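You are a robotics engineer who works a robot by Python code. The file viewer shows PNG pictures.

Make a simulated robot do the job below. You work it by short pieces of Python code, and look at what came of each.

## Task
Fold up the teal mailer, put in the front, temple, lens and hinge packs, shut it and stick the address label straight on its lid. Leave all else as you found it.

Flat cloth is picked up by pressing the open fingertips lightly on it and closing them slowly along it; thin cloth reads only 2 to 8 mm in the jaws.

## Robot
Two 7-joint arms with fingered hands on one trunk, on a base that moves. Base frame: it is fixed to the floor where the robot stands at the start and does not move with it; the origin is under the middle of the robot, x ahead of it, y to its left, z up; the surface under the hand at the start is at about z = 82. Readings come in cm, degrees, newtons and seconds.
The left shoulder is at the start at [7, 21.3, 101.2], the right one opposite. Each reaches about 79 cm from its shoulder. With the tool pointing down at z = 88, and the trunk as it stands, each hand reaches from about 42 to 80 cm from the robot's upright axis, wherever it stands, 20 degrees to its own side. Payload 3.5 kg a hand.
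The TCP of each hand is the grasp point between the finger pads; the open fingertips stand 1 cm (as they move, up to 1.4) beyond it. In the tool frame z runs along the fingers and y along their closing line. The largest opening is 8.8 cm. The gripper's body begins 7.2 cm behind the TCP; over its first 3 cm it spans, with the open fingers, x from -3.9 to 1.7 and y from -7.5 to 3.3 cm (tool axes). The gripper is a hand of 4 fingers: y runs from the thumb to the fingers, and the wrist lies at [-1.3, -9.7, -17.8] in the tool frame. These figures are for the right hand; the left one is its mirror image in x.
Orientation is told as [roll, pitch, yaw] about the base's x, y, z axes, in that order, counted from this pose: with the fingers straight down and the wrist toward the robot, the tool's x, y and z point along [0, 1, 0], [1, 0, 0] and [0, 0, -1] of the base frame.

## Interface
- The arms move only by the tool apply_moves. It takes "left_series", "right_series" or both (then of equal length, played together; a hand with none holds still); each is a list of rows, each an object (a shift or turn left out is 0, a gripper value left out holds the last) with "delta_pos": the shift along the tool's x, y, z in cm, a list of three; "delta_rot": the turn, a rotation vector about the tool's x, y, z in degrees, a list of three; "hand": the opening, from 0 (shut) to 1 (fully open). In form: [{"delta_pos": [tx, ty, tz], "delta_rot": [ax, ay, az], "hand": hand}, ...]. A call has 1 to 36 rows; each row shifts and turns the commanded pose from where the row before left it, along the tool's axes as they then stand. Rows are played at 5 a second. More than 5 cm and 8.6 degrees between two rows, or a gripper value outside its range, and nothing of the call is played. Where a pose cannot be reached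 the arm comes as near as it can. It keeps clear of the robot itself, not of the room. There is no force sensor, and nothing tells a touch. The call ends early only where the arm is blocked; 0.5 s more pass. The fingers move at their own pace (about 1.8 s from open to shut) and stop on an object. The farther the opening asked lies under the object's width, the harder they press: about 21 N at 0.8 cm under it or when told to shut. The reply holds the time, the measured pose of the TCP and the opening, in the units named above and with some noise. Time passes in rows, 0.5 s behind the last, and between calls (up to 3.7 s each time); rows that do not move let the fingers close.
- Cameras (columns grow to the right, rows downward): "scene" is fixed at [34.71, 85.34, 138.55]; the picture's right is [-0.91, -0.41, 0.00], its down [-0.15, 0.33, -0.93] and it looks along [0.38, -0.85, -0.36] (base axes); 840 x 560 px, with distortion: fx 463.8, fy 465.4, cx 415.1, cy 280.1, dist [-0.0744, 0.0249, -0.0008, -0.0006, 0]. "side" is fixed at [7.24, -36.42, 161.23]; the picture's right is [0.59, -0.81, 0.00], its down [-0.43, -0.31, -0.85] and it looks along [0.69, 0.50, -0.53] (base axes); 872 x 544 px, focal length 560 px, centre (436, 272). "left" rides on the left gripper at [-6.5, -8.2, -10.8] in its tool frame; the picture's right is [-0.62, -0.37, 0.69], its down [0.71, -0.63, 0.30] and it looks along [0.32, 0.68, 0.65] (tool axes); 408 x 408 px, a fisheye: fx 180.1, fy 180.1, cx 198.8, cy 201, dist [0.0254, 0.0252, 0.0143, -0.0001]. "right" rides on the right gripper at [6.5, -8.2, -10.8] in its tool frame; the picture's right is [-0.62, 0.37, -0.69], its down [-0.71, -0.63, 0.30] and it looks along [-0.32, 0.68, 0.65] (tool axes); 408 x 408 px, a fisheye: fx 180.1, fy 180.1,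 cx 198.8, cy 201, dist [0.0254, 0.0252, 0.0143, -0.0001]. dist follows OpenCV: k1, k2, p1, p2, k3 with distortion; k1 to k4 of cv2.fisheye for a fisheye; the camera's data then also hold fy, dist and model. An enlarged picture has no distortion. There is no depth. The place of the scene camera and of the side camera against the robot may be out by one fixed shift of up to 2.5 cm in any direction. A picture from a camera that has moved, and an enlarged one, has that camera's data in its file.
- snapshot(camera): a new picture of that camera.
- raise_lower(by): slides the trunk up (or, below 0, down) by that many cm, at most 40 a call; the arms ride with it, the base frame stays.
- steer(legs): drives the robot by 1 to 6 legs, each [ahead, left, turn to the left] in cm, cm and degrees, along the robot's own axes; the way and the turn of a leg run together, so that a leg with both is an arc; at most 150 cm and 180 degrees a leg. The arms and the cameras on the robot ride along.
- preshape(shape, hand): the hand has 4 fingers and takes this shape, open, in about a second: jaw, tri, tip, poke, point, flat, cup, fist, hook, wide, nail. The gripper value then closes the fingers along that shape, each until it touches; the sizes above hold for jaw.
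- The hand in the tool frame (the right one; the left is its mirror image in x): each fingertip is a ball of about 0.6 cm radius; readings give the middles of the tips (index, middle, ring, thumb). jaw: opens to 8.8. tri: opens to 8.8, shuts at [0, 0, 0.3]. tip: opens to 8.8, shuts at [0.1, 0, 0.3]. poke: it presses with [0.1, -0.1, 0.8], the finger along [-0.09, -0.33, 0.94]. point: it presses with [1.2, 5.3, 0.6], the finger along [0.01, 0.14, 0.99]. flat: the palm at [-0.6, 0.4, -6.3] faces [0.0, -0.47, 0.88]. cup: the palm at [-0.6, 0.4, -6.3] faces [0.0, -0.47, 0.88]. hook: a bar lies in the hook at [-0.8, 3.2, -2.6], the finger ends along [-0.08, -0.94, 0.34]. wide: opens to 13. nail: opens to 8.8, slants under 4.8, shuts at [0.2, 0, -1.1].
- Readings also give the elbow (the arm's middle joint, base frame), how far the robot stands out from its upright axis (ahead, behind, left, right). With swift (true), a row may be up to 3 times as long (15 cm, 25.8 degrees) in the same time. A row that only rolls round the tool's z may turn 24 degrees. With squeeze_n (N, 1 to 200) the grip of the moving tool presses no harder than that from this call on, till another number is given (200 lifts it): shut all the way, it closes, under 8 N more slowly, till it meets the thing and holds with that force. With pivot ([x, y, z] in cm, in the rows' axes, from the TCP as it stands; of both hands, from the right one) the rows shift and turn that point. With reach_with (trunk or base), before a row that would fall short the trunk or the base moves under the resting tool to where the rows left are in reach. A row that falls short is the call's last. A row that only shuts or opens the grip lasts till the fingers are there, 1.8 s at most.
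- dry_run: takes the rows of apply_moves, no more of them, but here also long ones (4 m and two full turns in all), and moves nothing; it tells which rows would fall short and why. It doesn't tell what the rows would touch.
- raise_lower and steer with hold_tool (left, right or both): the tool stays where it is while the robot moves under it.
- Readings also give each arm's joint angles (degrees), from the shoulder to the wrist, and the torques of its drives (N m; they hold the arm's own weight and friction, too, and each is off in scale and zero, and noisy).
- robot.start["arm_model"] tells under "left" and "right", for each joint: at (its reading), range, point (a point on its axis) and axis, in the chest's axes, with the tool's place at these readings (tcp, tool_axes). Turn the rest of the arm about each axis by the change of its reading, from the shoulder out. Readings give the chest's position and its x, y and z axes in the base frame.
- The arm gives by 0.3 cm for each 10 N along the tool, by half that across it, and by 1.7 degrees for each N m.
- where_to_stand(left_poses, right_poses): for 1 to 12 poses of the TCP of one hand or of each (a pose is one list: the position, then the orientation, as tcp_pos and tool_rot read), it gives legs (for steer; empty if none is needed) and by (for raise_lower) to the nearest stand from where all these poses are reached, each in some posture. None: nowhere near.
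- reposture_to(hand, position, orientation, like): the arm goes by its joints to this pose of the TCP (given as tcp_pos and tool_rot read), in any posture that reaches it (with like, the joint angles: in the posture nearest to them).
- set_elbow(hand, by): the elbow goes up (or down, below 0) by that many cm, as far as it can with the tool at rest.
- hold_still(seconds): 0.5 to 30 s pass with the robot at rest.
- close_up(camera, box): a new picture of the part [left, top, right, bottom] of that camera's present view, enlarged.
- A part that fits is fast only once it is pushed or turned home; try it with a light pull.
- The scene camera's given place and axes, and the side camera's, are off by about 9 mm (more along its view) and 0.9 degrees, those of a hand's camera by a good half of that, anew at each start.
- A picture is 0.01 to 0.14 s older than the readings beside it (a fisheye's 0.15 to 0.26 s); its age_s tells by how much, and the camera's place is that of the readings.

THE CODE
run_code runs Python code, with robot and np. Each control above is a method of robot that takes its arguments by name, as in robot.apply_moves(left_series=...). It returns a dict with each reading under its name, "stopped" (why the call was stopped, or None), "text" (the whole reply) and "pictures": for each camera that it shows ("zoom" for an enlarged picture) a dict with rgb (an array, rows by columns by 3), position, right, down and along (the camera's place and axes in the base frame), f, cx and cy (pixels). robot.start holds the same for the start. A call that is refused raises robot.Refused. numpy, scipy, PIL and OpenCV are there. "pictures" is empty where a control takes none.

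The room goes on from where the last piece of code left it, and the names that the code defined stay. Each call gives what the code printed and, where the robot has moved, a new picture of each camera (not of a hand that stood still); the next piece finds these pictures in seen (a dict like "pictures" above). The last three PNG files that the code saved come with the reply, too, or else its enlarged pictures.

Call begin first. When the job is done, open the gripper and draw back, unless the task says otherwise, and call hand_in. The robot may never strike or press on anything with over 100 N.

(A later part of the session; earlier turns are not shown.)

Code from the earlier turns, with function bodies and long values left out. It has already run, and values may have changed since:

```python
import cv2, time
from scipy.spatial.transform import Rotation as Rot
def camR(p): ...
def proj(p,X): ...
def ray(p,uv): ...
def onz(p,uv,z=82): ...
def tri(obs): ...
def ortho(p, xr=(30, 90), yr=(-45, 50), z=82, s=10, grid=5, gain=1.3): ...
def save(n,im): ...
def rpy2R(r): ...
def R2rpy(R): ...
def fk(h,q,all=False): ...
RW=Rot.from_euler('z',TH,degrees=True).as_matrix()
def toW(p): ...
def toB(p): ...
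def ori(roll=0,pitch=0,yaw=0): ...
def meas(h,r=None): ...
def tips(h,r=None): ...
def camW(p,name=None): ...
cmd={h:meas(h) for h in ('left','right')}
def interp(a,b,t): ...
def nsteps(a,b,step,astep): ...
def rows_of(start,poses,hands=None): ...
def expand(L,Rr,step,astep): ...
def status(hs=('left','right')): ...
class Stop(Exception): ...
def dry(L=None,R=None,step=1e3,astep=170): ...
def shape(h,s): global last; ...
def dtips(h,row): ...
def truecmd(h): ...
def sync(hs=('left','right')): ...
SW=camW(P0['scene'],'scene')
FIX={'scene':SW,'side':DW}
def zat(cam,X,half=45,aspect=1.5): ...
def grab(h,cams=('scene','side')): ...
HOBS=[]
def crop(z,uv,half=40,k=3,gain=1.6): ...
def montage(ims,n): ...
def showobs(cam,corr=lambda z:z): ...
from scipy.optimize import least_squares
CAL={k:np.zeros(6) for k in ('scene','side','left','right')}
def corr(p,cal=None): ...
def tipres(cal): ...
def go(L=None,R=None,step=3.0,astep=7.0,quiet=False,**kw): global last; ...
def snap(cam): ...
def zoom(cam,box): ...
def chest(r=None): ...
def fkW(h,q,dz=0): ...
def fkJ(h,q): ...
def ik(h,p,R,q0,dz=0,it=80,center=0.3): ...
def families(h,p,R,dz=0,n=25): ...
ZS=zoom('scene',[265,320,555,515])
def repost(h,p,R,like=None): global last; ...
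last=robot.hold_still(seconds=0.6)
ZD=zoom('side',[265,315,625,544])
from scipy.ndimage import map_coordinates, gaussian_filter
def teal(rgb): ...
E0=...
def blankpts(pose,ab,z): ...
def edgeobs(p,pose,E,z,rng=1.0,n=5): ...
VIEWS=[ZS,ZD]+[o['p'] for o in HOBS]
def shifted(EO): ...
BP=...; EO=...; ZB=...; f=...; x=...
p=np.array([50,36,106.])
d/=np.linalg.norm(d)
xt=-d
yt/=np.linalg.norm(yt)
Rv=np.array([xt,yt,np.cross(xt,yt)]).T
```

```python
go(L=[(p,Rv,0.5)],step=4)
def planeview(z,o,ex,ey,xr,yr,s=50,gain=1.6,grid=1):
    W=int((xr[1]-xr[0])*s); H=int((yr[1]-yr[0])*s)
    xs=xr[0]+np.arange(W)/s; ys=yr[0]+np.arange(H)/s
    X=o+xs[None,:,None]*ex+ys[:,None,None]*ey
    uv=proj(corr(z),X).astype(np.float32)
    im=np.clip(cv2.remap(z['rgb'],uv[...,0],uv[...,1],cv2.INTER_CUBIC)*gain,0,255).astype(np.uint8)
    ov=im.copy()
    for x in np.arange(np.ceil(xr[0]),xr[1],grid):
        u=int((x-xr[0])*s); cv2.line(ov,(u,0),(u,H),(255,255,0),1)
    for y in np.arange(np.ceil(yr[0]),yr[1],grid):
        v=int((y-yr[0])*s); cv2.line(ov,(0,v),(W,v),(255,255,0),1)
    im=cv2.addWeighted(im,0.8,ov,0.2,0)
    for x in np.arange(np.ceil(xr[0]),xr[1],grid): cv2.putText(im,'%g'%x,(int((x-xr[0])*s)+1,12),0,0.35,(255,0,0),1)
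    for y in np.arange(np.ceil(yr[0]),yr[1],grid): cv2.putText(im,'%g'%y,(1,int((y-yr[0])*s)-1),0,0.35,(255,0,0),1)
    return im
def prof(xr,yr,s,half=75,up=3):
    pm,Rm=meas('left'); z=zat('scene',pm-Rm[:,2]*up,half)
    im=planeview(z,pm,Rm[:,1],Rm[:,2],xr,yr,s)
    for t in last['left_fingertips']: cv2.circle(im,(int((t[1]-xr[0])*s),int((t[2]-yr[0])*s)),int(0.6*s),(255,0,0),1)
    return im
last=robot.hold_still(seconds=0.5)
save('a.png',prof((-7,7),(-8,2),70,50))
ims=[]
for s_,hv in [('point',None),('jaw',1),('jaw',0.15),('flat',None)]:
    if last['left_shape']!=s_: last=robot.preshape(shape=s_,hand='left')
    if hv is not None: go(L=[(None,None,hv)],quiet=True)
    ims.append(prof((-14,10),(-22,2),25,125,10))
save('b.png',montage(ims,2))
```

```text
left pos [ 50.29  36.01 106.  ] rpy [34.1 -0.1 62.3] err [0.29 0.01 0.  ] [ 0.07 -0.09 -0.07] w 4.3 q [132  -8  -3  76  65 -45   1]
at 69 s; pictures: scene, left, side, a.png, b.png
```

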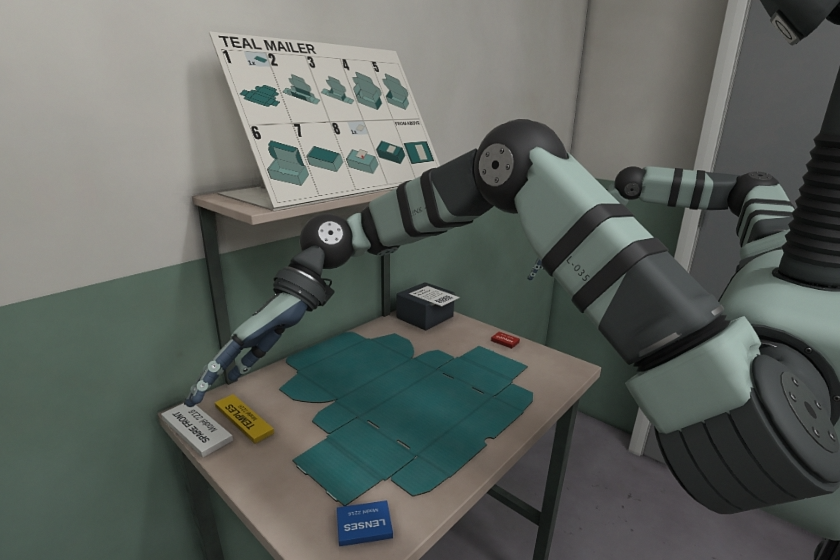

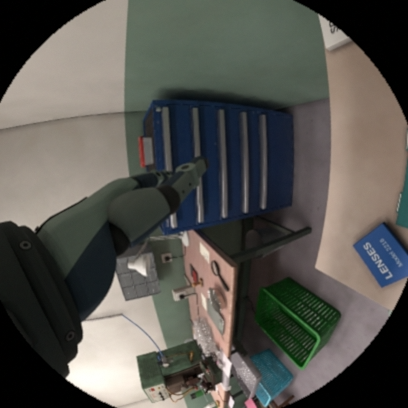

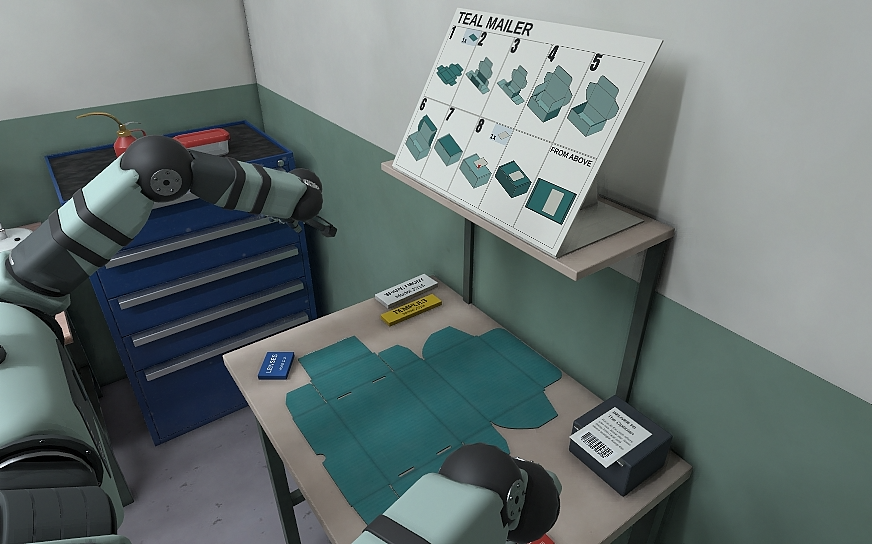

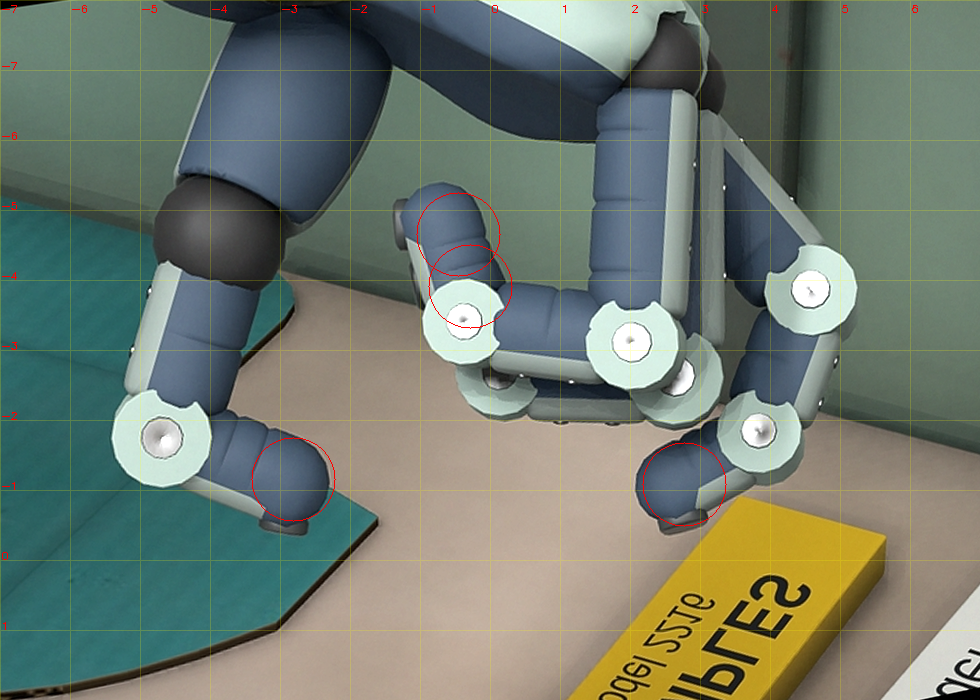

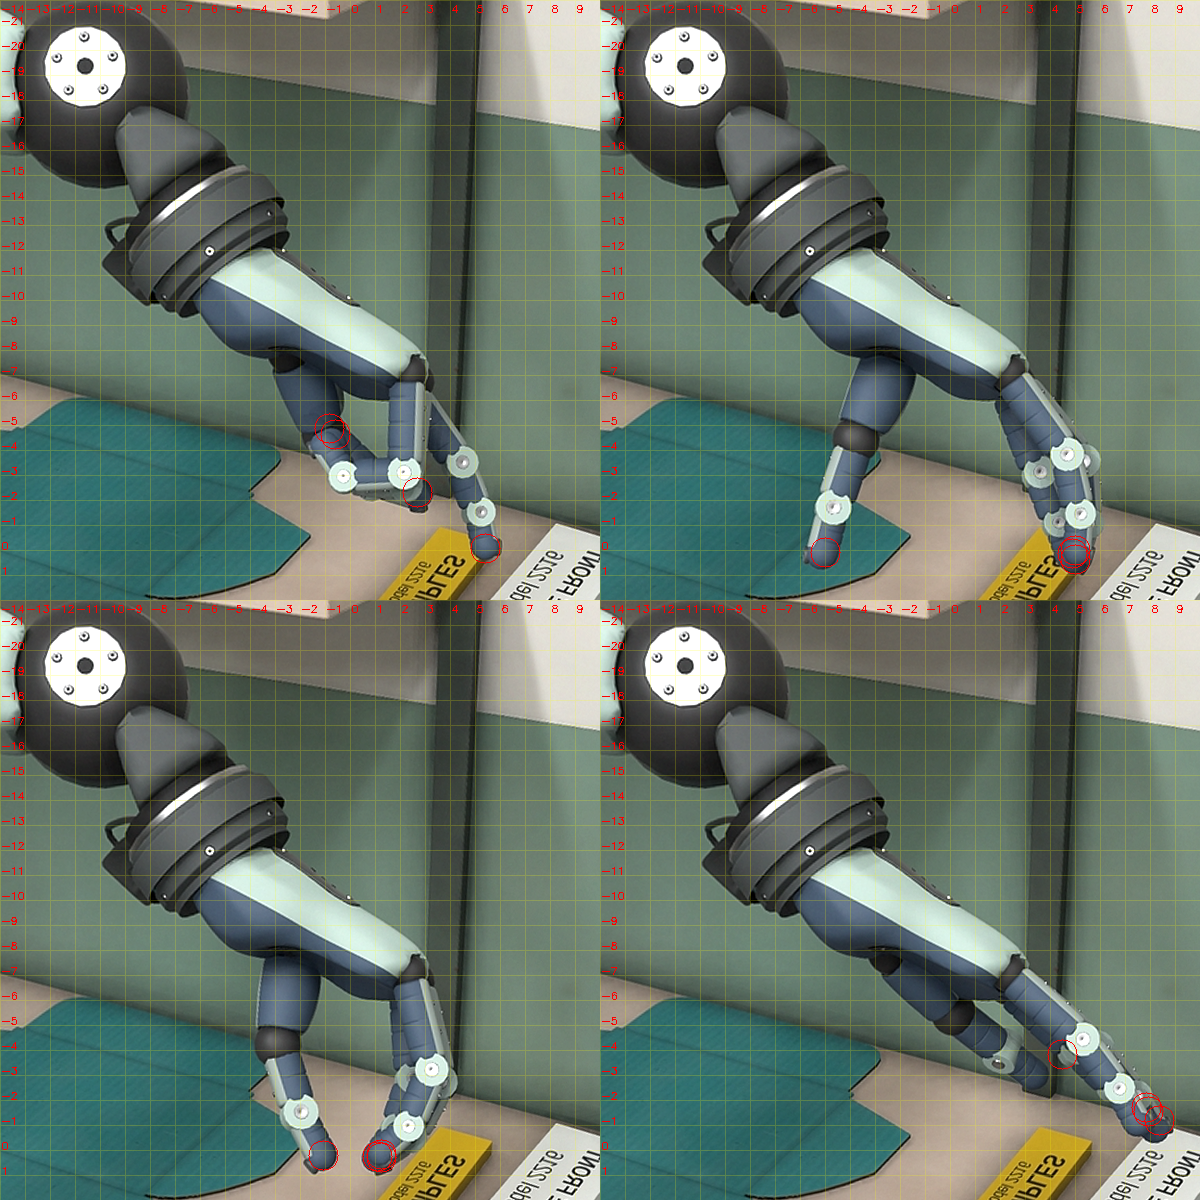

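```python
ZT=82.2; TK=0.18
HB=7.42; WB=11.85; HW=7.28; WW=11.55; LD=14.55; WL=10.55; HS=7.35; ST=0.65; HI=7.05
BOX=dict(x=55.27,y=-0.15,yaw=-0.58,z=ZT+TK/2,tx=0,ty=0,F=0,B=0,Ld=0,T=0,WL=0,WR=0,EFL=0,EFR=0,EBL=0,EBR=0,SL=0,SR=0,UL=0,UR=0,IL=0,IR=0)
def H4(R=np.eye(3),t=(0,0,0)):
    M=np.eye(4); M[:3,:3]=R; M[:3,3]=t; return M
def hinge(p,ax,deg):
    a=np.array(ax,float); th=np.radians(deg); K=np.array([[0,-a[2],a[1]],[a[2],0,-a[0]],[-a[1],a[0],0]])
    R=np.eye(3)+np.sin(th)*K+(1-np.cos(th))*K@K; p=np.array([p[0],p[1],0.]); return H4(R,p-R@p)
A1=HB+HW; A2=A1+LD
def sym(l): return l+[(a,-b) for a,b in l[::-1]]
POLY={'base':sym([(-HB,WB),(HB,WB)]),'F':sym([(-A1+1.05,0.0),(-A1+0.75,0.75),(-A1,1.05),(-A1,WW),(-HB,WW)]),'B':sym([(HB,WW),(A1,WW)]),'Ld':sym([(A1,WL),(A2,WL)]),
 'T':sym([(A2,10.1),(34.2,10.1),(35.3,9.6),(35.9,8.4)])}
for sd,sg in (('L',1),('R',-1)):
    m=lambda l:[(a,b*sg) for a,b in l]
    POLY['EF'+sd]=m([(-14.5,WW),(-14.2,16.0),(-12.9,18.45),(-8.2,18.45),(-7.65,17.9),(-7.65,WW)])
    POLY['EB'+sd]=m([(14.5,WW),(14.2,16.0),(12.9,18.45),(8.2,18.45),(7.65,17.9),(7.65,WW)])
    POLY['S'+sd]=m([(-7.55,WB),(-7.55,WB+HS),(7.55,WB+HS),(7.55,WB)])
    POLY['U'+sd]=m([(-7.17,WB+HS),(-7.15,WB+HS+ST),(7.15,WB+HS+ST),(7.17,WB+HS)])
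    POLY['I'+sd]=m([(-7.15,WB+HS+ST),(-6.85,WB+HS+ST+HI),(6.85,WB+HS+ST+HI),(7.15,WB+HS+ST)])
    POLY['W'+sd]=m([(15.0,WL),(15.2,11.7),(16.5,13.8),(18.6,15.5),(21.2,17.05),(26.3,17.05),(28.55,WL)])
def frames(b=None):
    b=b or BOX; T={}
    T['base']=H4(Rot.from_euler('xyz',[b['tx'],b['ty'],b['yaw']],degrees=True).as_matrix(),(b['x'],b['y'],b['z']))
    T['F']=T['base']@hinge((-HB,0),(0,1,0),b['F']); T['B']=T['base']@hinge((HB,0),(0,-1,0),b['B'])
    T['Ld']=T['B']@hinge((A1,0),(0,-1,0),b['Ld']); T['T']=T['Ld']@hinge((A2,0),(0,-1,0),b['T'])
    for sd,sg in (('L',1),('R',-1)):
        ax=(sg,0,0)
        T['EF'+sd]=T['F']@hinge((0,sg*WW),ax,b['EF'+sd]); T['EB'+sd]=T['B']@hinge((0,sg*WW),ax,b['EB'+sd])
        T['W'+sd]=T['Ld']@hinge((0,sg*WL),ax,b['W'+sd])
        T['S'+sd]=T['base']@hinge((0,sg*WB),ax,b['S'+sd]); T['U'+sd]=T['S'+sd]@hinge((0,sg*(WB+HS)),ax,b['U'+sd]); T['I'+sd]=T['U'+sd]@hinge((0,sg*(WB+HS+ST)),ax,b['I'+sd])
    return T
def bp(panel,a,b_,n=0,b=None,**kw):
    bb=dict(b or BOX); bb.update(kw)
    return (frames(bb)[panel]@np.array([a,b_,n,1.]))[:3]
def polys(b=None):
    T=frames(b); return {k:(np.c_[np.array(v),np.zeros(len(v)),np.ones(len(v))]@T[k].T)[:,:3] for k,v in POLY.items()}
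def overlay(z,b=None,gain=1.5,only=None,col=(255,255,0),pts=None):
    q=corr(z); im=np.ascontiguousarray(np.clip(z['rgb']*gain,0,255).astype(np.uint8)); ov=im.copy()
    for k,P in polys(b).items():
        if only is not None and k not in only: continue
        Q=np.concatenate([np.linspace(P[i],P[(i+1)%len(P)],8) for i in range(len(P))])
        if ((Q-q['position'])@q['along']).min()<1: continue
        cv2.polylines(ov,[np.round(proj(q,Q)*8).astype(np.int32)],True,col,1,cv2.LINE_AA,3)
    if pts is not None:
        for t in pts: cv2.circle(ov,tuple(int(x) for x in proj(q,t)),3,(255,0,0),-1)
    return cv2.addWeighted(im,0.45,ov,0.55,0)
# hand spheres (right hand, tool frame)
def chain(pts,rs,n=3):
    o=[]
    for i in range(len(pts)-1):
        for t in np.linspace(0,1,n,endpoint=False): o.append(np.r_[np.array(pts[i])*(1-t)+np.array(pts[i+1])*t,rs[i]*(1-t)+rs[i+1]*t])
    return o+[np.r_[pts[-1],rs[-1]]]
def handsph(h,sh,op=1.0):
    o=[];nm=[]
    def add(n,l): o.extend(l); nm.extend([n]*len(l))
    add('wrist',[np.r_[-1.3,-9.7,-17.8,4.4]])
    ax=np.array([0,0.605,0.796]); e2=np.array([0,0.796,-0.605])
    add('ring',[np.r_[np.array([-1.3,-9.7,-17.8])+ax*d+2.6*(np.cos(t)*np.array([1,0,0])+np.sin(t)*e2),1.2] for d in (5.5,7.3) for t in np.arange(0,6.28,0.63)])
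    for x in (-2.5,-1,0.5): add('palm',chain([(x,-4.2,-10.2),(x,-1,-8.9),(x,2.2,-7.2)],[2.0,1.6,1.0]))
    add('cam',[np.r_[6.8,-8.9,-11.5,2.0]]+chain([(6,-9.5,-13),(2,-8,-14)],[0.8,0.8]))
    R_=[0.75,0.68,0.62,0.62]
    curl=lambda x:chain([(x,2.5,-6.8),(x,2.3,-2.8),(x,-0.2,-2.8),(x,-0.6,-4.5)],R_)
    l=lambda a,b:tuple(np.array(a)*op+np.array(b)*(1-op))
    jawf=lambda x:chain([(x,2.5,-6.8),l((x,4.6,-3.6),(x,2.8,-3.2)),l((x,5.0,-1.4),(x,1.6,-0.9)),l((x,5,0.2),(x,0.6,0.3))],R_)
    jawt=chain([(0.2,-2.5,-7.3),l((0,-3.8,-4.5),(0,-2.6,-4.2)),l((0,-4.7,-1.7),(0,-1.5,-1.5)),l((0,-5,0.1),(0,-0.7,0.3))],[1.3,0.95,0.7,0.62])
    if sh=='jaw': add('index',jawf(0.5)); add('mid',jawf(-0.9)); add('ring f',jawf(-2.3)); add('thumb',jawt)
    if sh=='tip': add('index',jawf(0.2)); add('curl',curl(-0.8)+curl(-2.2)); add('thumb',jawt)
    if sh=='nail':
        add('index',chain([(0.4,2.7,-6.5),(0.2,4.6,-3.9),(0.1,3.8,-1.85),(0,2.7,-1.06)],R_)); add('curl',curl(-0.8)+curl(-2.2))
        add('thumb',chain([(0.2,-2.5,-7.3),(0,-3.9,-4.7),(0,-4.7,-1.75),(0,-2.85,-1.1)],[1.3,0.95,0.7,0.62]))
    if sh=='point':
        add('index',chain([(0.9,2.9,-6.3),(1.0,4.5,-3.5),(1.1,5.2,-1.5),(1.2,5.45,-0.1)],R_)); add('curl',curl(-0.8)+curl(-2.2))
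        add('thumb',chain([(0.4,-2.2,-7.3),(1.2,-0.9,-4.8),(1.5,1.0,-3.0),(1.5,2.8,-2.3)],[1.3,0.95,0.7,0.62]))
    if sh=='flat':
        for x0,x1,tp in ((0.6,1.0,(8,-1.9)),(-0.9,-0.8,(8.3,-1.0)),(-2.3,-2.7,(7.5,-1.2))): add('fingers',chain([(x0,2.6,-6.8),((x0+x1)/2,5.3,-4.2),(x1,6.9,-2.5),(x1,)+tp],R_))
        add('thumb',chain([(0.6,-2.2,-7.3),(2.2,0.1,-5.3),(3,2.2,-3.9),(3.6,4.3,-3.6)],[1.3,0.95,0.7,0.62]))
    o=np.array(o)
    if h=='left': o[:,0]*=-1
    return o,nm
def sphW(h,pose,sh,op=1.0):
    o,nm=handsph(h,sh,op); return pose[0]+o[:,:3]@pose[1].T,o[:,3],nm
def polydist(C,T,poly):
    L=(C-T[:3,3])@T[:3,:3]; P=np.array(poly,float); Q=np.roll(P,-1,0); D=Q-P
    V=L[:,None,:2]-P[None]; t=np.clip((V*D).sum(2)/np.maximum((D*D).sum(1),1e-9),0,1)
    d2=np.linalg.norm(V-t[...,None]*D,axis=2).min(1)
    y=L[:,1:2]; x=L[:,0:1]
    cr=((P[:,1]>y)!=(Q[:,1]>y))&(x<P[:,0]+(y-P[:,1])*D[:,0]/np.where(np.abs(D[:,1])<1e-9,1e-9,D[:,1]))
    d2[cr.sum(1)%2==1]=0
    return np.hypot(d2,L[:,2])-TK/2
def clear(h,pose,sh,op=1.0,b=None,thr=0.7,**kw):
    bb=dict(b or BOX); bb.update(kw); T=frames(bb); C,r,nm=sphW(h,pose,sh,op); out={}
    ds={k:polydist(C,T[k],POLY[k])-r for k in POLY}; ds['table']=np.where((C[:,0]>35),C[:,2]-r-ZT,9)
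    ds['shelf']=np.hypot(np.maximum(70-C[:,0],0),np.maximum(119.5-C[:,2],0))-r
    for k,d in ds.items():
        for i in np.where(d<thr)[0]:
            key=nm[i]+'-'+k; out[key]=round(float(min(out.get(key,9),d[i])),1)
    return out
def handgap(pl,shl,pr,shr,ol=1,orr=1):
    C1,r1,n1=sphW('left',pl,shl,ol); C2,r2,n2=sphW('right',pr,shr,orr)
    D=np.linalg.norm(C1[:,None]-C2[None],axis=2)-r1[:,None]-r2[None]; i,j=np.unravel_index(D.argmin(),D.shape)
    return round(float(D.min()),1),n1[i],n2[j]
def at(pt,R,off): return (np.asarray(pt,float)-R@np.asarray(off,float),R)
save('a.png',overlay(ZD))
shape('left','point'); shape('right','nail'); go(R=[(None,None,0.5)])
print(last['left_fingertips'],last['right_fingertips'])
PL=np.array(last['left_fingertips'][0]); TR=np.array(last['right_fingertips'][3])
pl=at([56,7,83.0],ori(0,-10,-60),PL); 
for a in (0,30,60,90,120,140):
    pr=at(bp('F',-HB-6.3,-4,-0.7,F=a) if a else [39.6,-4,82.95],ori(0,-6,0),TR)
    print(a,handgap(pl,'point',pr,'nail'),clear('left',pl,'point',F=a),clear('right',pr,'nail',F=a))
print(dry(L=[pl],R=[at([39.6,-4,82.95],ori(0,-6,0),TR)]))
```

```text
left point [[-1.13, 5.05, 0.23], [0.78, -0.73, -4.31], [2.11, -0.9, -4.73], [-1.56, 2.81, -2.13]] None
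right nail [[-0.08, 4.83, 0.17], [-0.77, -0.25, -3.89], [-2.03, -0.59, -4.62], [-0.04, -4.9, 0.07]] None
right pos [ 50.22 -38.16  99.9 ] rpy [-0.2  0.  29.9] err [ 0.22 -0.16 -0.1 ] [-0.17 -0.1  -0.1 ] w 4.59 q [145  71  37  99  50 -17 -88]
[[-1.09, 4.87, 0.19], [0.79, -0.55, -4.79], [2.09, -0.89, -5.28], [-1.59, 2.59, -2.25]] [[0.09, 2.74, -1.1], [-0.77, -0.33, -3.91], [-2.03, -0.59, -4.62], [0.0, -2.95, -1.14]]
0 (12.9, 'index', 'index') {'index-base': 0.4, 'index-table': 0.6} {'index-F': 0.5, 'thumb-F': 0.3, 'index-table': 0.6, 'thumb-table': 0.1}
30 (11.9, 'index', 'index') {'index-base': 0.4, 'index-table': 0.6} {'thumb-F': -0.0}
60 (11.6, 'index', 'index') {'index-base': 0.4, 'index-table': 0.6} {'thumb-F': -0.1}
90 (11.1, 'index', 'index') {'index-base': 0.4, 'index-table': 0.6} {'thumb-F': -0.1}
120 (10.5, 'index', 'index') {'index-base': 0.4, 'thumb-EFL': -0.2, 'index-table': 0.6} {'thumb-F': -0.1}
140 (10.2, 'index', 'index') {'index-base': 0.4, 'thumb-F': -0.4, 'curl-EFL': 0.5, 'thumb-EFL': -1.0, 'index-table': 0.6} {'thumb-F': -0.1}
every row is in reach
left fingertips at the last pose, as now bent (base frame): [[65.9, 21.6, 83.1], [66.5, 28.1, 87.0], [67.7, 28.7, 87.5], [65.0, 24.1, 85.1]]
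right fingertips at the last pose, as now bent (base frame): [[52.3, 14.6, 83.5], [48.9, 14.7, 86.0], [48.2, 13.6, 86.6], [46.9, 16.2, 82.9]]
at 73 s; pictures: scene, right, side, a.png
```

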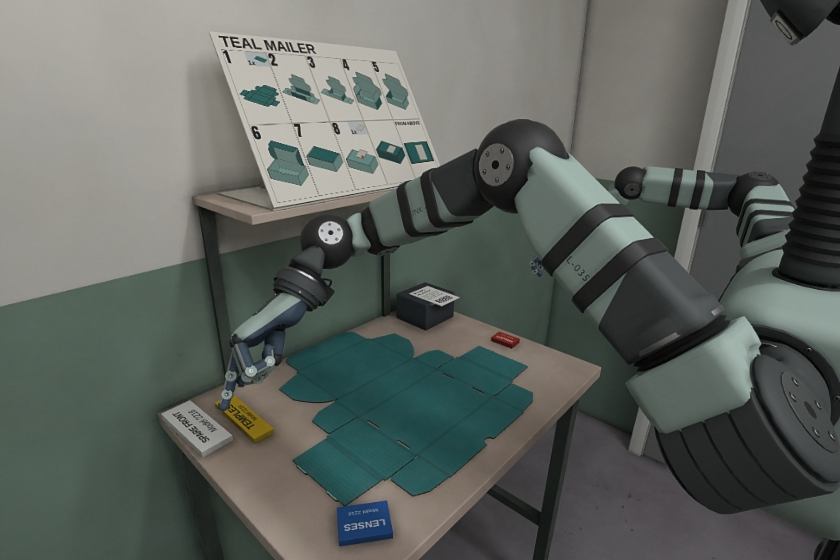

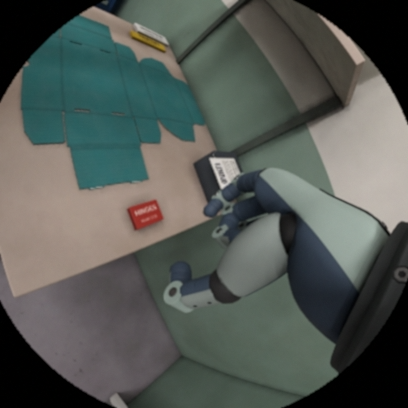

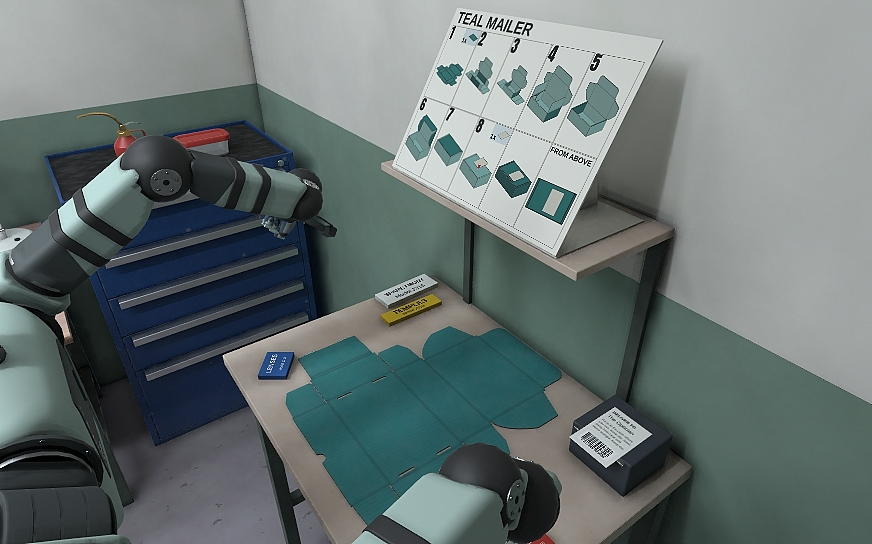

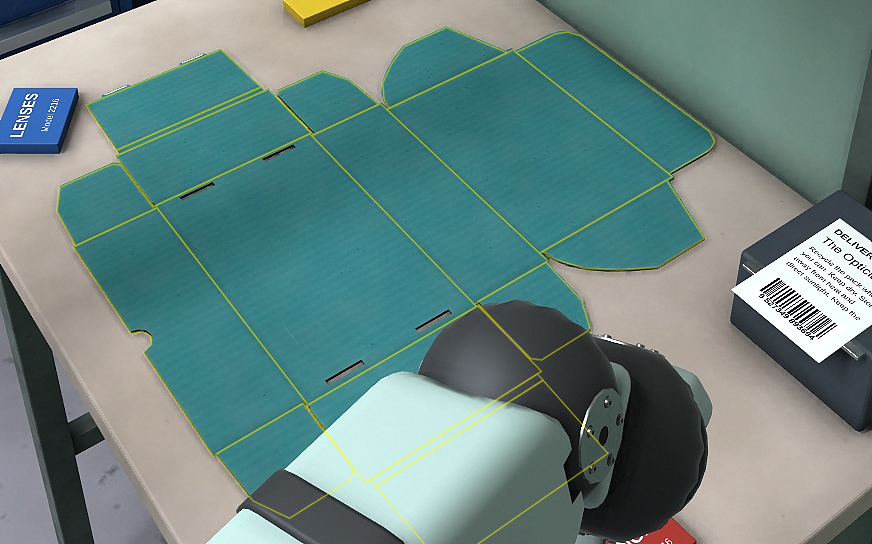

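```python
shape('left','jaw'); go(L=[(None,None,1)],quiet=True)
Rh=ori(0,0,-75)
print(clear('left',([58.5,4,82.8],Rh),'jaw',F=135))
go(L=[([55,20,100],ori(0,0,-30)),([58.5,4,90],Rh),([58.5,4,84],Rh)],step=4)
def force(h,base):
    q=last[h+'_joint angles']; p,R,J,P=fkJ(h,q); dt=np.array(last[h+'_joint torques'])-base
    F=np.linalg.lstsq(J[:3].T/100,-dt,rcond=None)[0]; return chest()[1]@F
def probe(h,d,n,verbose=True):
    base=np.array(last[h+'_joint torques']); f0=np.array(last[h+'_fingertips'])
    for i in range(n):
        go(**{h[0].upper():[(cmd[h][0]+np.array(d),None)]},quiet=True)
        p,R=meas(h)
        print('cmd',cmd[h][0],'err',p-cmd[h][0],'F',np.round(force(h,base),0),'tipz',tips(h)[:,2],'df',np.linalg.norm(np.array(last[h+'_fingertips'])-f0,axis=1))
print(tips('left'))
probe('left',[0,0,-0.15],6)
```

```text
left jaw [[-0.63, 4.96, 0.15], [0.96, 4.7, 0.37], [2.33, 4.26, 0.25], [-0.09, -4.66, 0.19]] None
{'index-base': -0.4, 'mid-base': -0.4, 'ring f-base': -0.4, 'thumb-base': -0.3, 'ring f-B': 0.0, 'index-table': -0.2, 'mid-table': -0.2, 'ring f-table': -0.2, 'thumb-table': -0.1}
left pos [58.47  4.01 83.97] rpy [ -0.2  -0.2 -75. ] err [-0.03  0.01 -0.03] [-0.24  0.14 -0.  ] w 8.24 q [104   7  23  66 -14 -31 -70]
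[[59.21 -0.74 83.79]
 [60.61 -0.65 83.56]
 [62.01 -0.13 83.97]
 [57.16  8.85 83.87]]
cmd [58.5   4.   83.85] err [0.11 0.02 0.  ] F [-0.  0.  0.] tipz [83.67 83.45 83.85 83.75] df [0. 0. 0. 0.]
cmd [58.5  4.  83.7] err [0.03 0.04 0.19] F [-2.  1.  2.] tipz [83.71 83.49 83.89 83.79] df [0. 0. 0. 0.]
cmd [58.5   4.   83.55] err [0.12 0.05 0.05] F [-2.  1.  2.] tipz [83.42 83.2  83.6  83.5 ] df [0. 0. 0. 0.]
cmd [58.5  4.  83.4] err [ 0.01 -0.06  0.04] F [-2.  1.  2.] tipz [83.26 83.04 83.44 83.34] df [0. 0. 0. 0.]
cmd [58.5   4.   83.25] err [ 0.03 -0.06  0.14] F [-1.  0.  2.] tipz [83.21 82.99 83.39 83.29] df [0. 0. 0. 0.]
cmd [58.5  4.  83.1] err [ 0.13 -0.09  0.15] F [-1.  1.  3.] tipz [83.07 82.85 83.25 83.15] df [0. 0. 0. 0.]
at 83 s; pictures: scene, left, side
```

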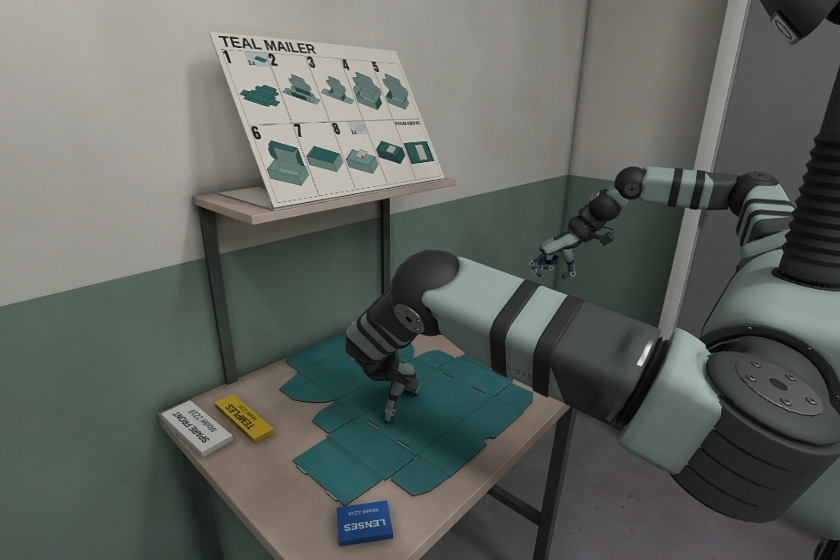

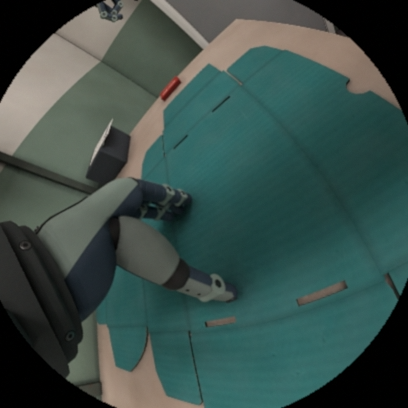

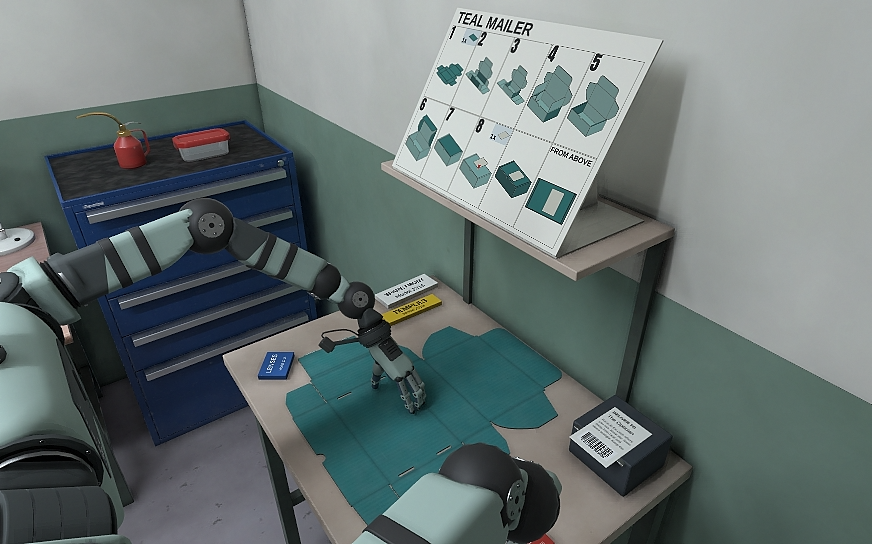

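```python
probe('left',[0,0,-0.15],4); print(last['left_fingertips']); status(['left'])
```

```text
cmd [58.5   4.   82.95] err [ 0.1  -0.07  0.26] F [ 0. -1.  2.] tipz [83.03 82.81 83.22 83.11] df [0. 0. 0. 0.]
cmd [58.5  4.  82.8] err [0.08 0.03 0.39] F [ 0. -1.  4.] tipz [83.03 82.81 83.22 83.07] df [0. 0. 0. 0.]
cmd [58.5   4.   82.65] err [ 0.16 -0.12  0.32] F [-1. -1.  7.] tipz [82.83 82.61 83.02 82.83] df [0. 0. 0. 0.]
cmd [58.5  4.  82.5] err [ 0.17 -0.12  0.49] F [-2. -0. 11.] tipz [82.87 82.66 83.07 82.82] df [0. 0. 0. 0.]
[[-0.52, 4.77, 0.2], [0.86, 5.05, 0.42], [2.35, 4.91, 0.01], [-0.02, -5.02, 0.08]]
left pos [58.67  3.88 82.99] rpy [  0.2  -1.  -75.1] err [ 0.17 -0.12  0.49] [-0.91 -0.45 -0.1 ] w 8.2 q [102   7  23  64 -15 -31 -70]
at 86 s; pictures: scene, side
```

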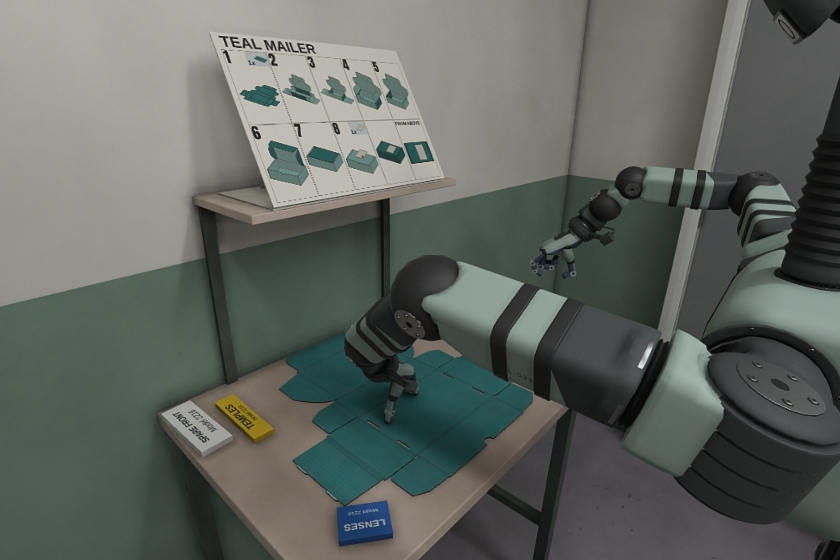

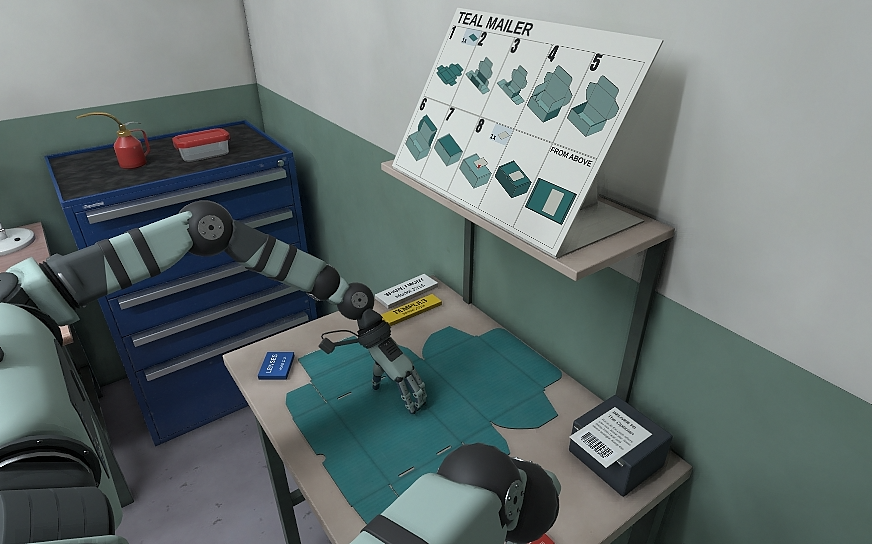

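```python
Rs=ori(0,-6,0); TR=np.array(last['right_fingertips'][3])
print(handgap(cmd['left'],'jaw',at([39.5,-5,83],Rs,TR),'nail'),handgap(cmd['left'],'jaw',at(bp('F',-HB-6.3,-5,-0.7,F=135),Rs,TR),'nail'))
go(R=[([46,-20,95],ori(0,-3,15)),at([39.5,-5,87],Rs,TR),at([39.5,-5,83.4],Rs,TR)],step=4)
probe('right',[0,0,-0.15],6)
```

```text
(11.9, 'index', 'index') (3.9, 'index', 'index')
right pos [42.5  -5.   82.47] rpy [-0.4 -6.1  0. ] err [ 0.05 -0.04 -0.16] [-0.4  -0.1  -0.04] w 4.29 q [108  -4  46 121  67  42  37]
cmd [42.45 -4.96 82.48] err [0.19 0.14 0.02] F [ 0. -1.  2.] tipz [83.78 86.29 87.04 83.26] df [0. 0. 0. 0.]
cmd [42.45 -4.96 82.33] err [ 0.11 -0.06 -0.11] F [ 0. -1.  1.] tipz [83.5  86.01 86.76 82.98] df [0. 0. 0. 0.]
cmd [42.45 -4.96 82.18] err [ 0.05  0.07 -0.03] F [-0. -1.  2.] tipz [83.43 85.94 86.7  82.91] df [0. 0. 0. 0.]
cmd [42.45 -4.96 82.03] err [ 0.03 -0.05 -0.11] F [-0. -1.  2.] tipz [83.2  85.71 86.47 82.68] df [0. 0. 0. 0.]
cmd [42.45 -4.96 81.88] err [ 0.04 -0.04  0.04] F [ 1. -1. -0.] tipz [83.2  85.71 86.46 82.68] df [0. 0. 0. 0.]
cmd [42.45 -4.96 81.73] err [0.08 0.03 0.22] F [0. 0. 2.] tipz [83.23 85.74 86.49 82.71] df [0. 0. 0. 0.]
at 93 s; pictures: scene, right, left, side
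```

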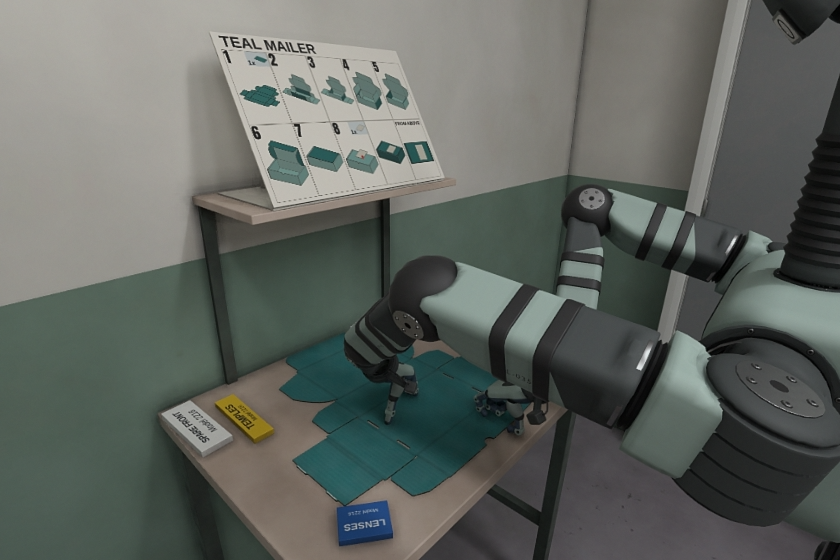

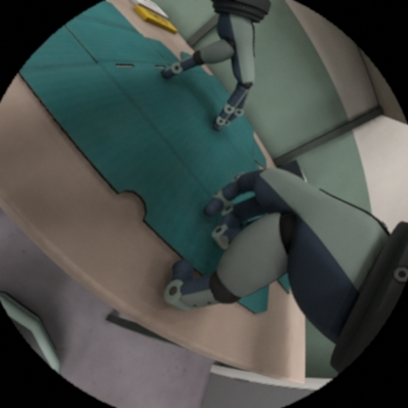

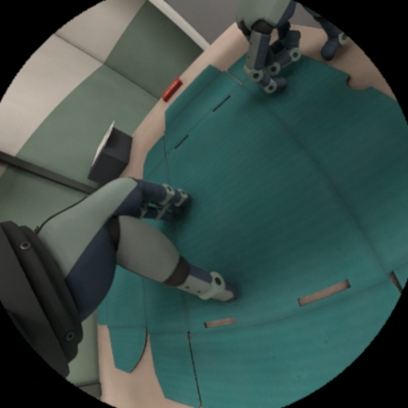

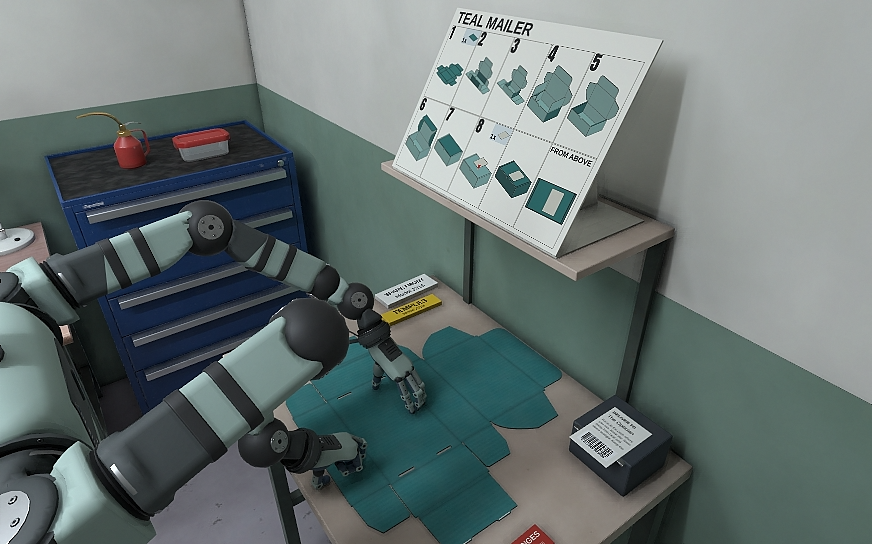

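```python
def hz(cam,X,half=35):
    base=snap(cam); uv=proj(corr(base),X)
    box=np.array([uv[0]-half,uv[1]-half,uv[0]+half,uv[1]+half]); 
    box[[0,2]]+=max(0,-box[0])-max(0,box[2]-408); box[[1,3]]+=max(0,-box[1])-max(0,box[3]-408)
    return zoom(cam,box)
def br(z,g=1.6): return np.clip(z['rgb']*g,0,255).astype(np.uint8)
probe('right',[0.27,0,0],4); print(tips('right'))
t=tips('right')[3]
save('a.png',br(hz('right',t,45),2)); save('b.png',br(zat('scene',t,25),2))
```

```text
cmd [42.72 -4.96 81.73] err [0.06 0.02 0.02] F [-2. -2.  4.] tipz [83.02 85.54 86.29 82.63] df [0.   0.   0.   0.12]
cmd [42.99 -4.96 81.73] err [-0.01 -0.08  0.16] F [-0. -1. -1.] tipz [83.16 85.68 86.43 82.74] df [0.   0.   0.   0.11]
cmd [43.26 -4.96 81.73] err [-0.09 -0.1   0.11] F [-3. -1. -0.] tipz [83.11 85.63 86.39 82.64] df [0.   0.   0.   0.08]
cmd [43.53 -4.96 81.73] err [-0.18 -0.02  0.15] F [-6. -2.  2.] tipz [83.15 85.67 86.43 82.66] df [0.   0.   0.   0.14]
[[46.07 -4.84 83.15]
 [42.68 -5.68 85.67]
 [42.29 -6.99 86.43]
 [40.26 -5.   82.66]]
at 95 s; pictures: scene, right, side, a.png, b.png
```

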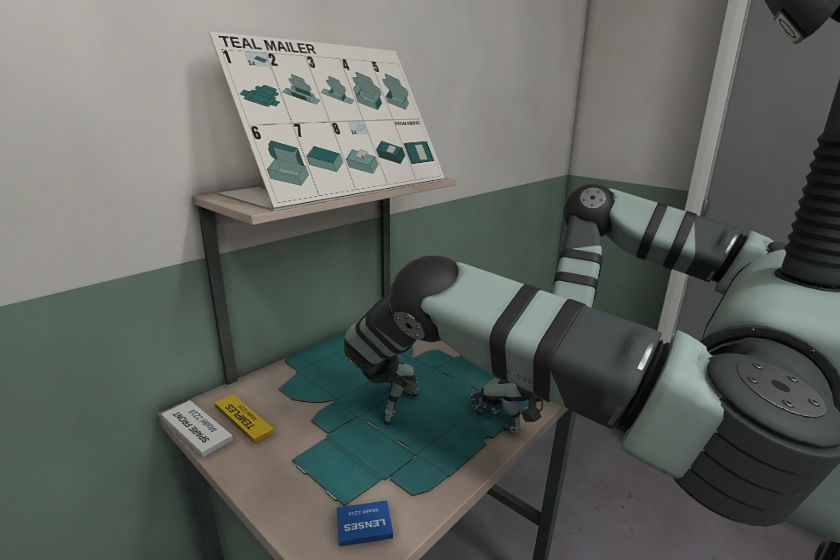

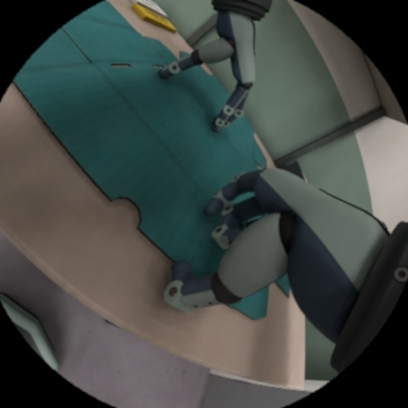

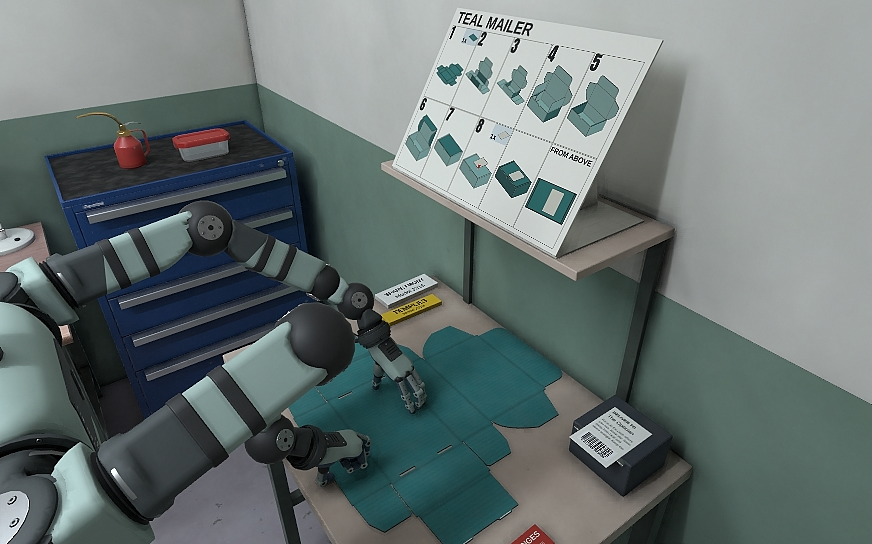

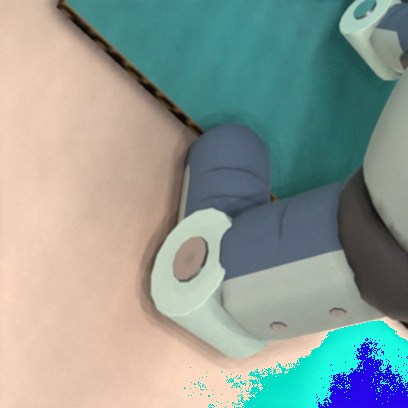

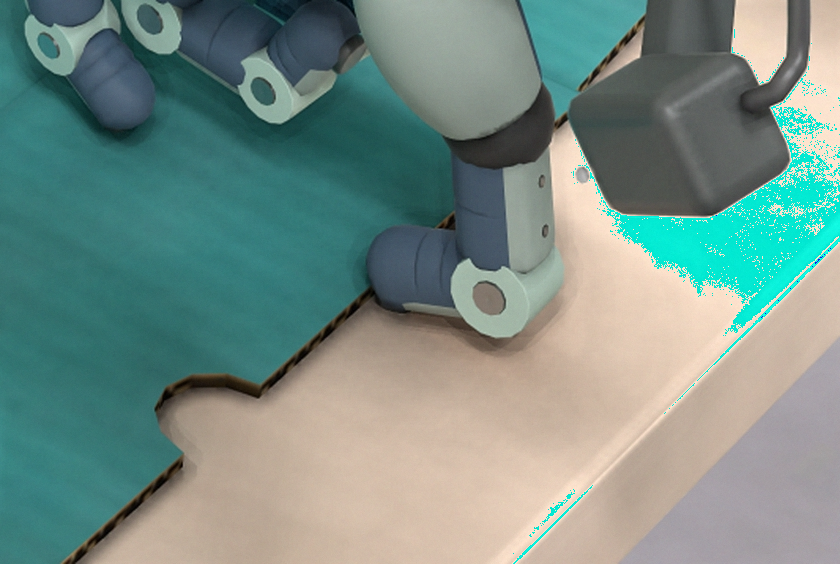

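```python
def br(z,g=1.6): return np.clip(z['rgb']*float(g),0,255).astype(np.uint8)
probe('right',[0.02,0,0.4],3); print(tips('right'))
t=tips('right')[3]
save('a.png',br(hz('right',t,45),1.6)); save('b.png',br(zat('scene',t,25),1.7))
```

```text
cmd [43.55 -4.96 82.13] err [-0.05 -0.04 -0.05] F [ 3. -0. -5.] tipz [83.35 85.87 86.63 82.94] df [0.   0.   0.   0.16]
cmd [43.57 -4.96 82.53] err [ 0.01  0.06 -0.22] F [ 3.  1. -6.] tipz [83.58 86.1  86.85 83.1 ] df [0.   0.   0.   0.17]
cmd [43.59 -4.96 82.93] err [-0.03 -0.04 -0.08] F [ 6. -0. -2.] tipz [84.12 86.64 87.39 83.68] df [0.   0.   0.   0.24]
[[46.28 -4.86 84.12]
 [42.88 -5.7  86.64]
 [42.48 -7.01 87.39]
 [40.67 -4.9  83.68]]
at 98 s; pictures: scene, right, side, a.png, b.png
```

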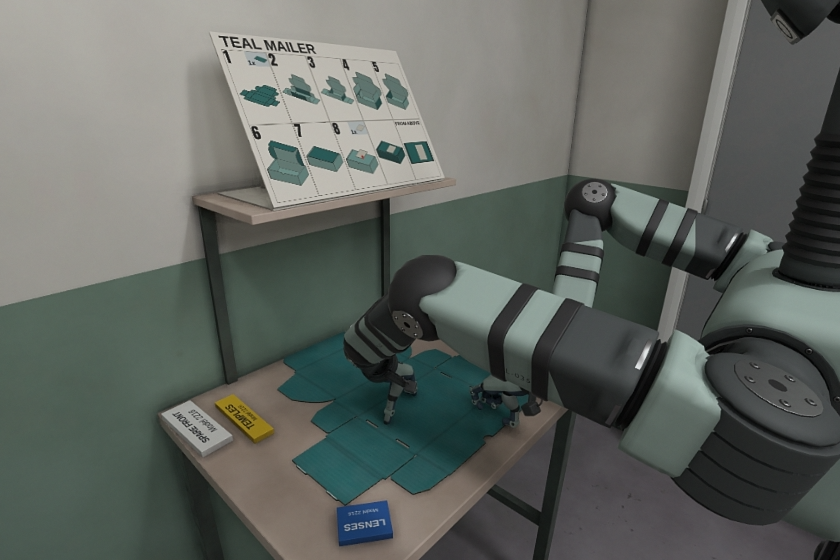

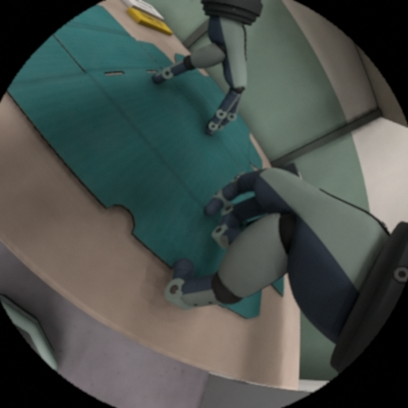

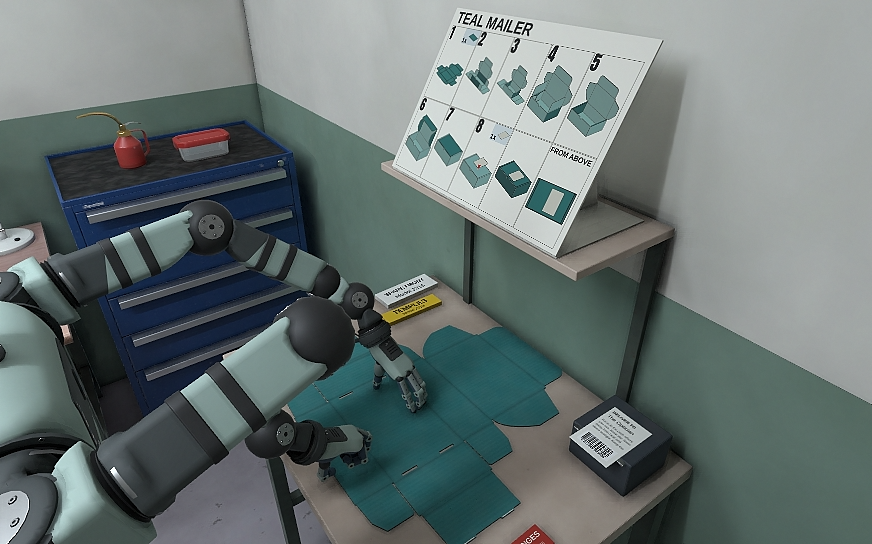

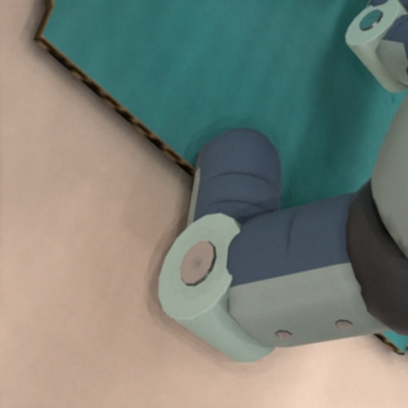

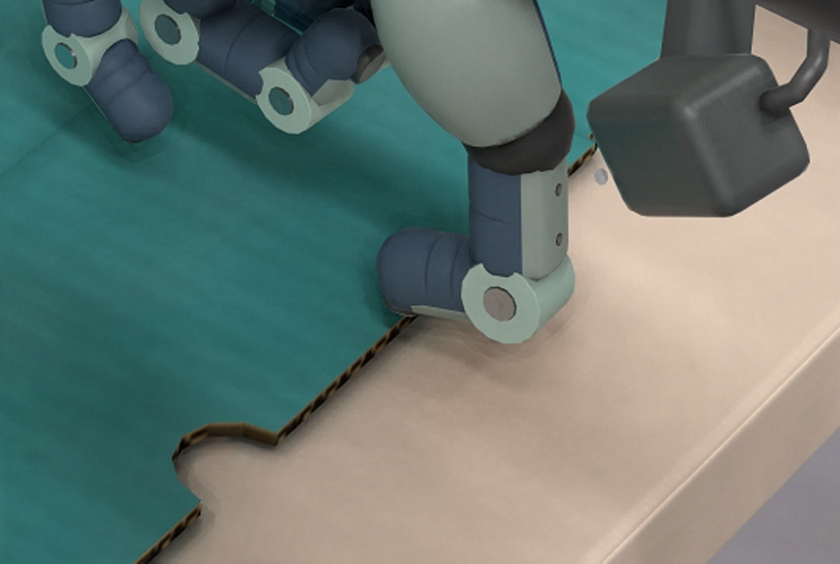

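```python
def both(b=None,half=100,c=None,only=None):
    b=b or BOX
    c=np.array([b['x']+2,b['y'],86]) if c is None else np.array(c,float)
    global ZS,ZD
    ZS=zat('scene',c,half); ZD=zat('side',c,half)
    save('a.png',overlay(ZS,b,1.7,only)); save('b.png',overlay(ZD,b,1.4,only))
both(half=105); status()
```

```text
left pos [58.94  4.07 83.21] rpy [  0.2  -1.1 -74.7] err [0.44 0.07 0.71] [-1.01 -0.48  0.3 ] w 8.8 q [102   7  23  64 -15 -30 -70]
right pos [43.56 -5.   82.85] rpy [-0.2 -6.   0. ] err [-0.03 -0.04 -0.08] [-0.2   0.   -0.02] w 4.37 q [108  -3  47 120  66  41  34]
at 98 s; pictures: a.png, b.png
```

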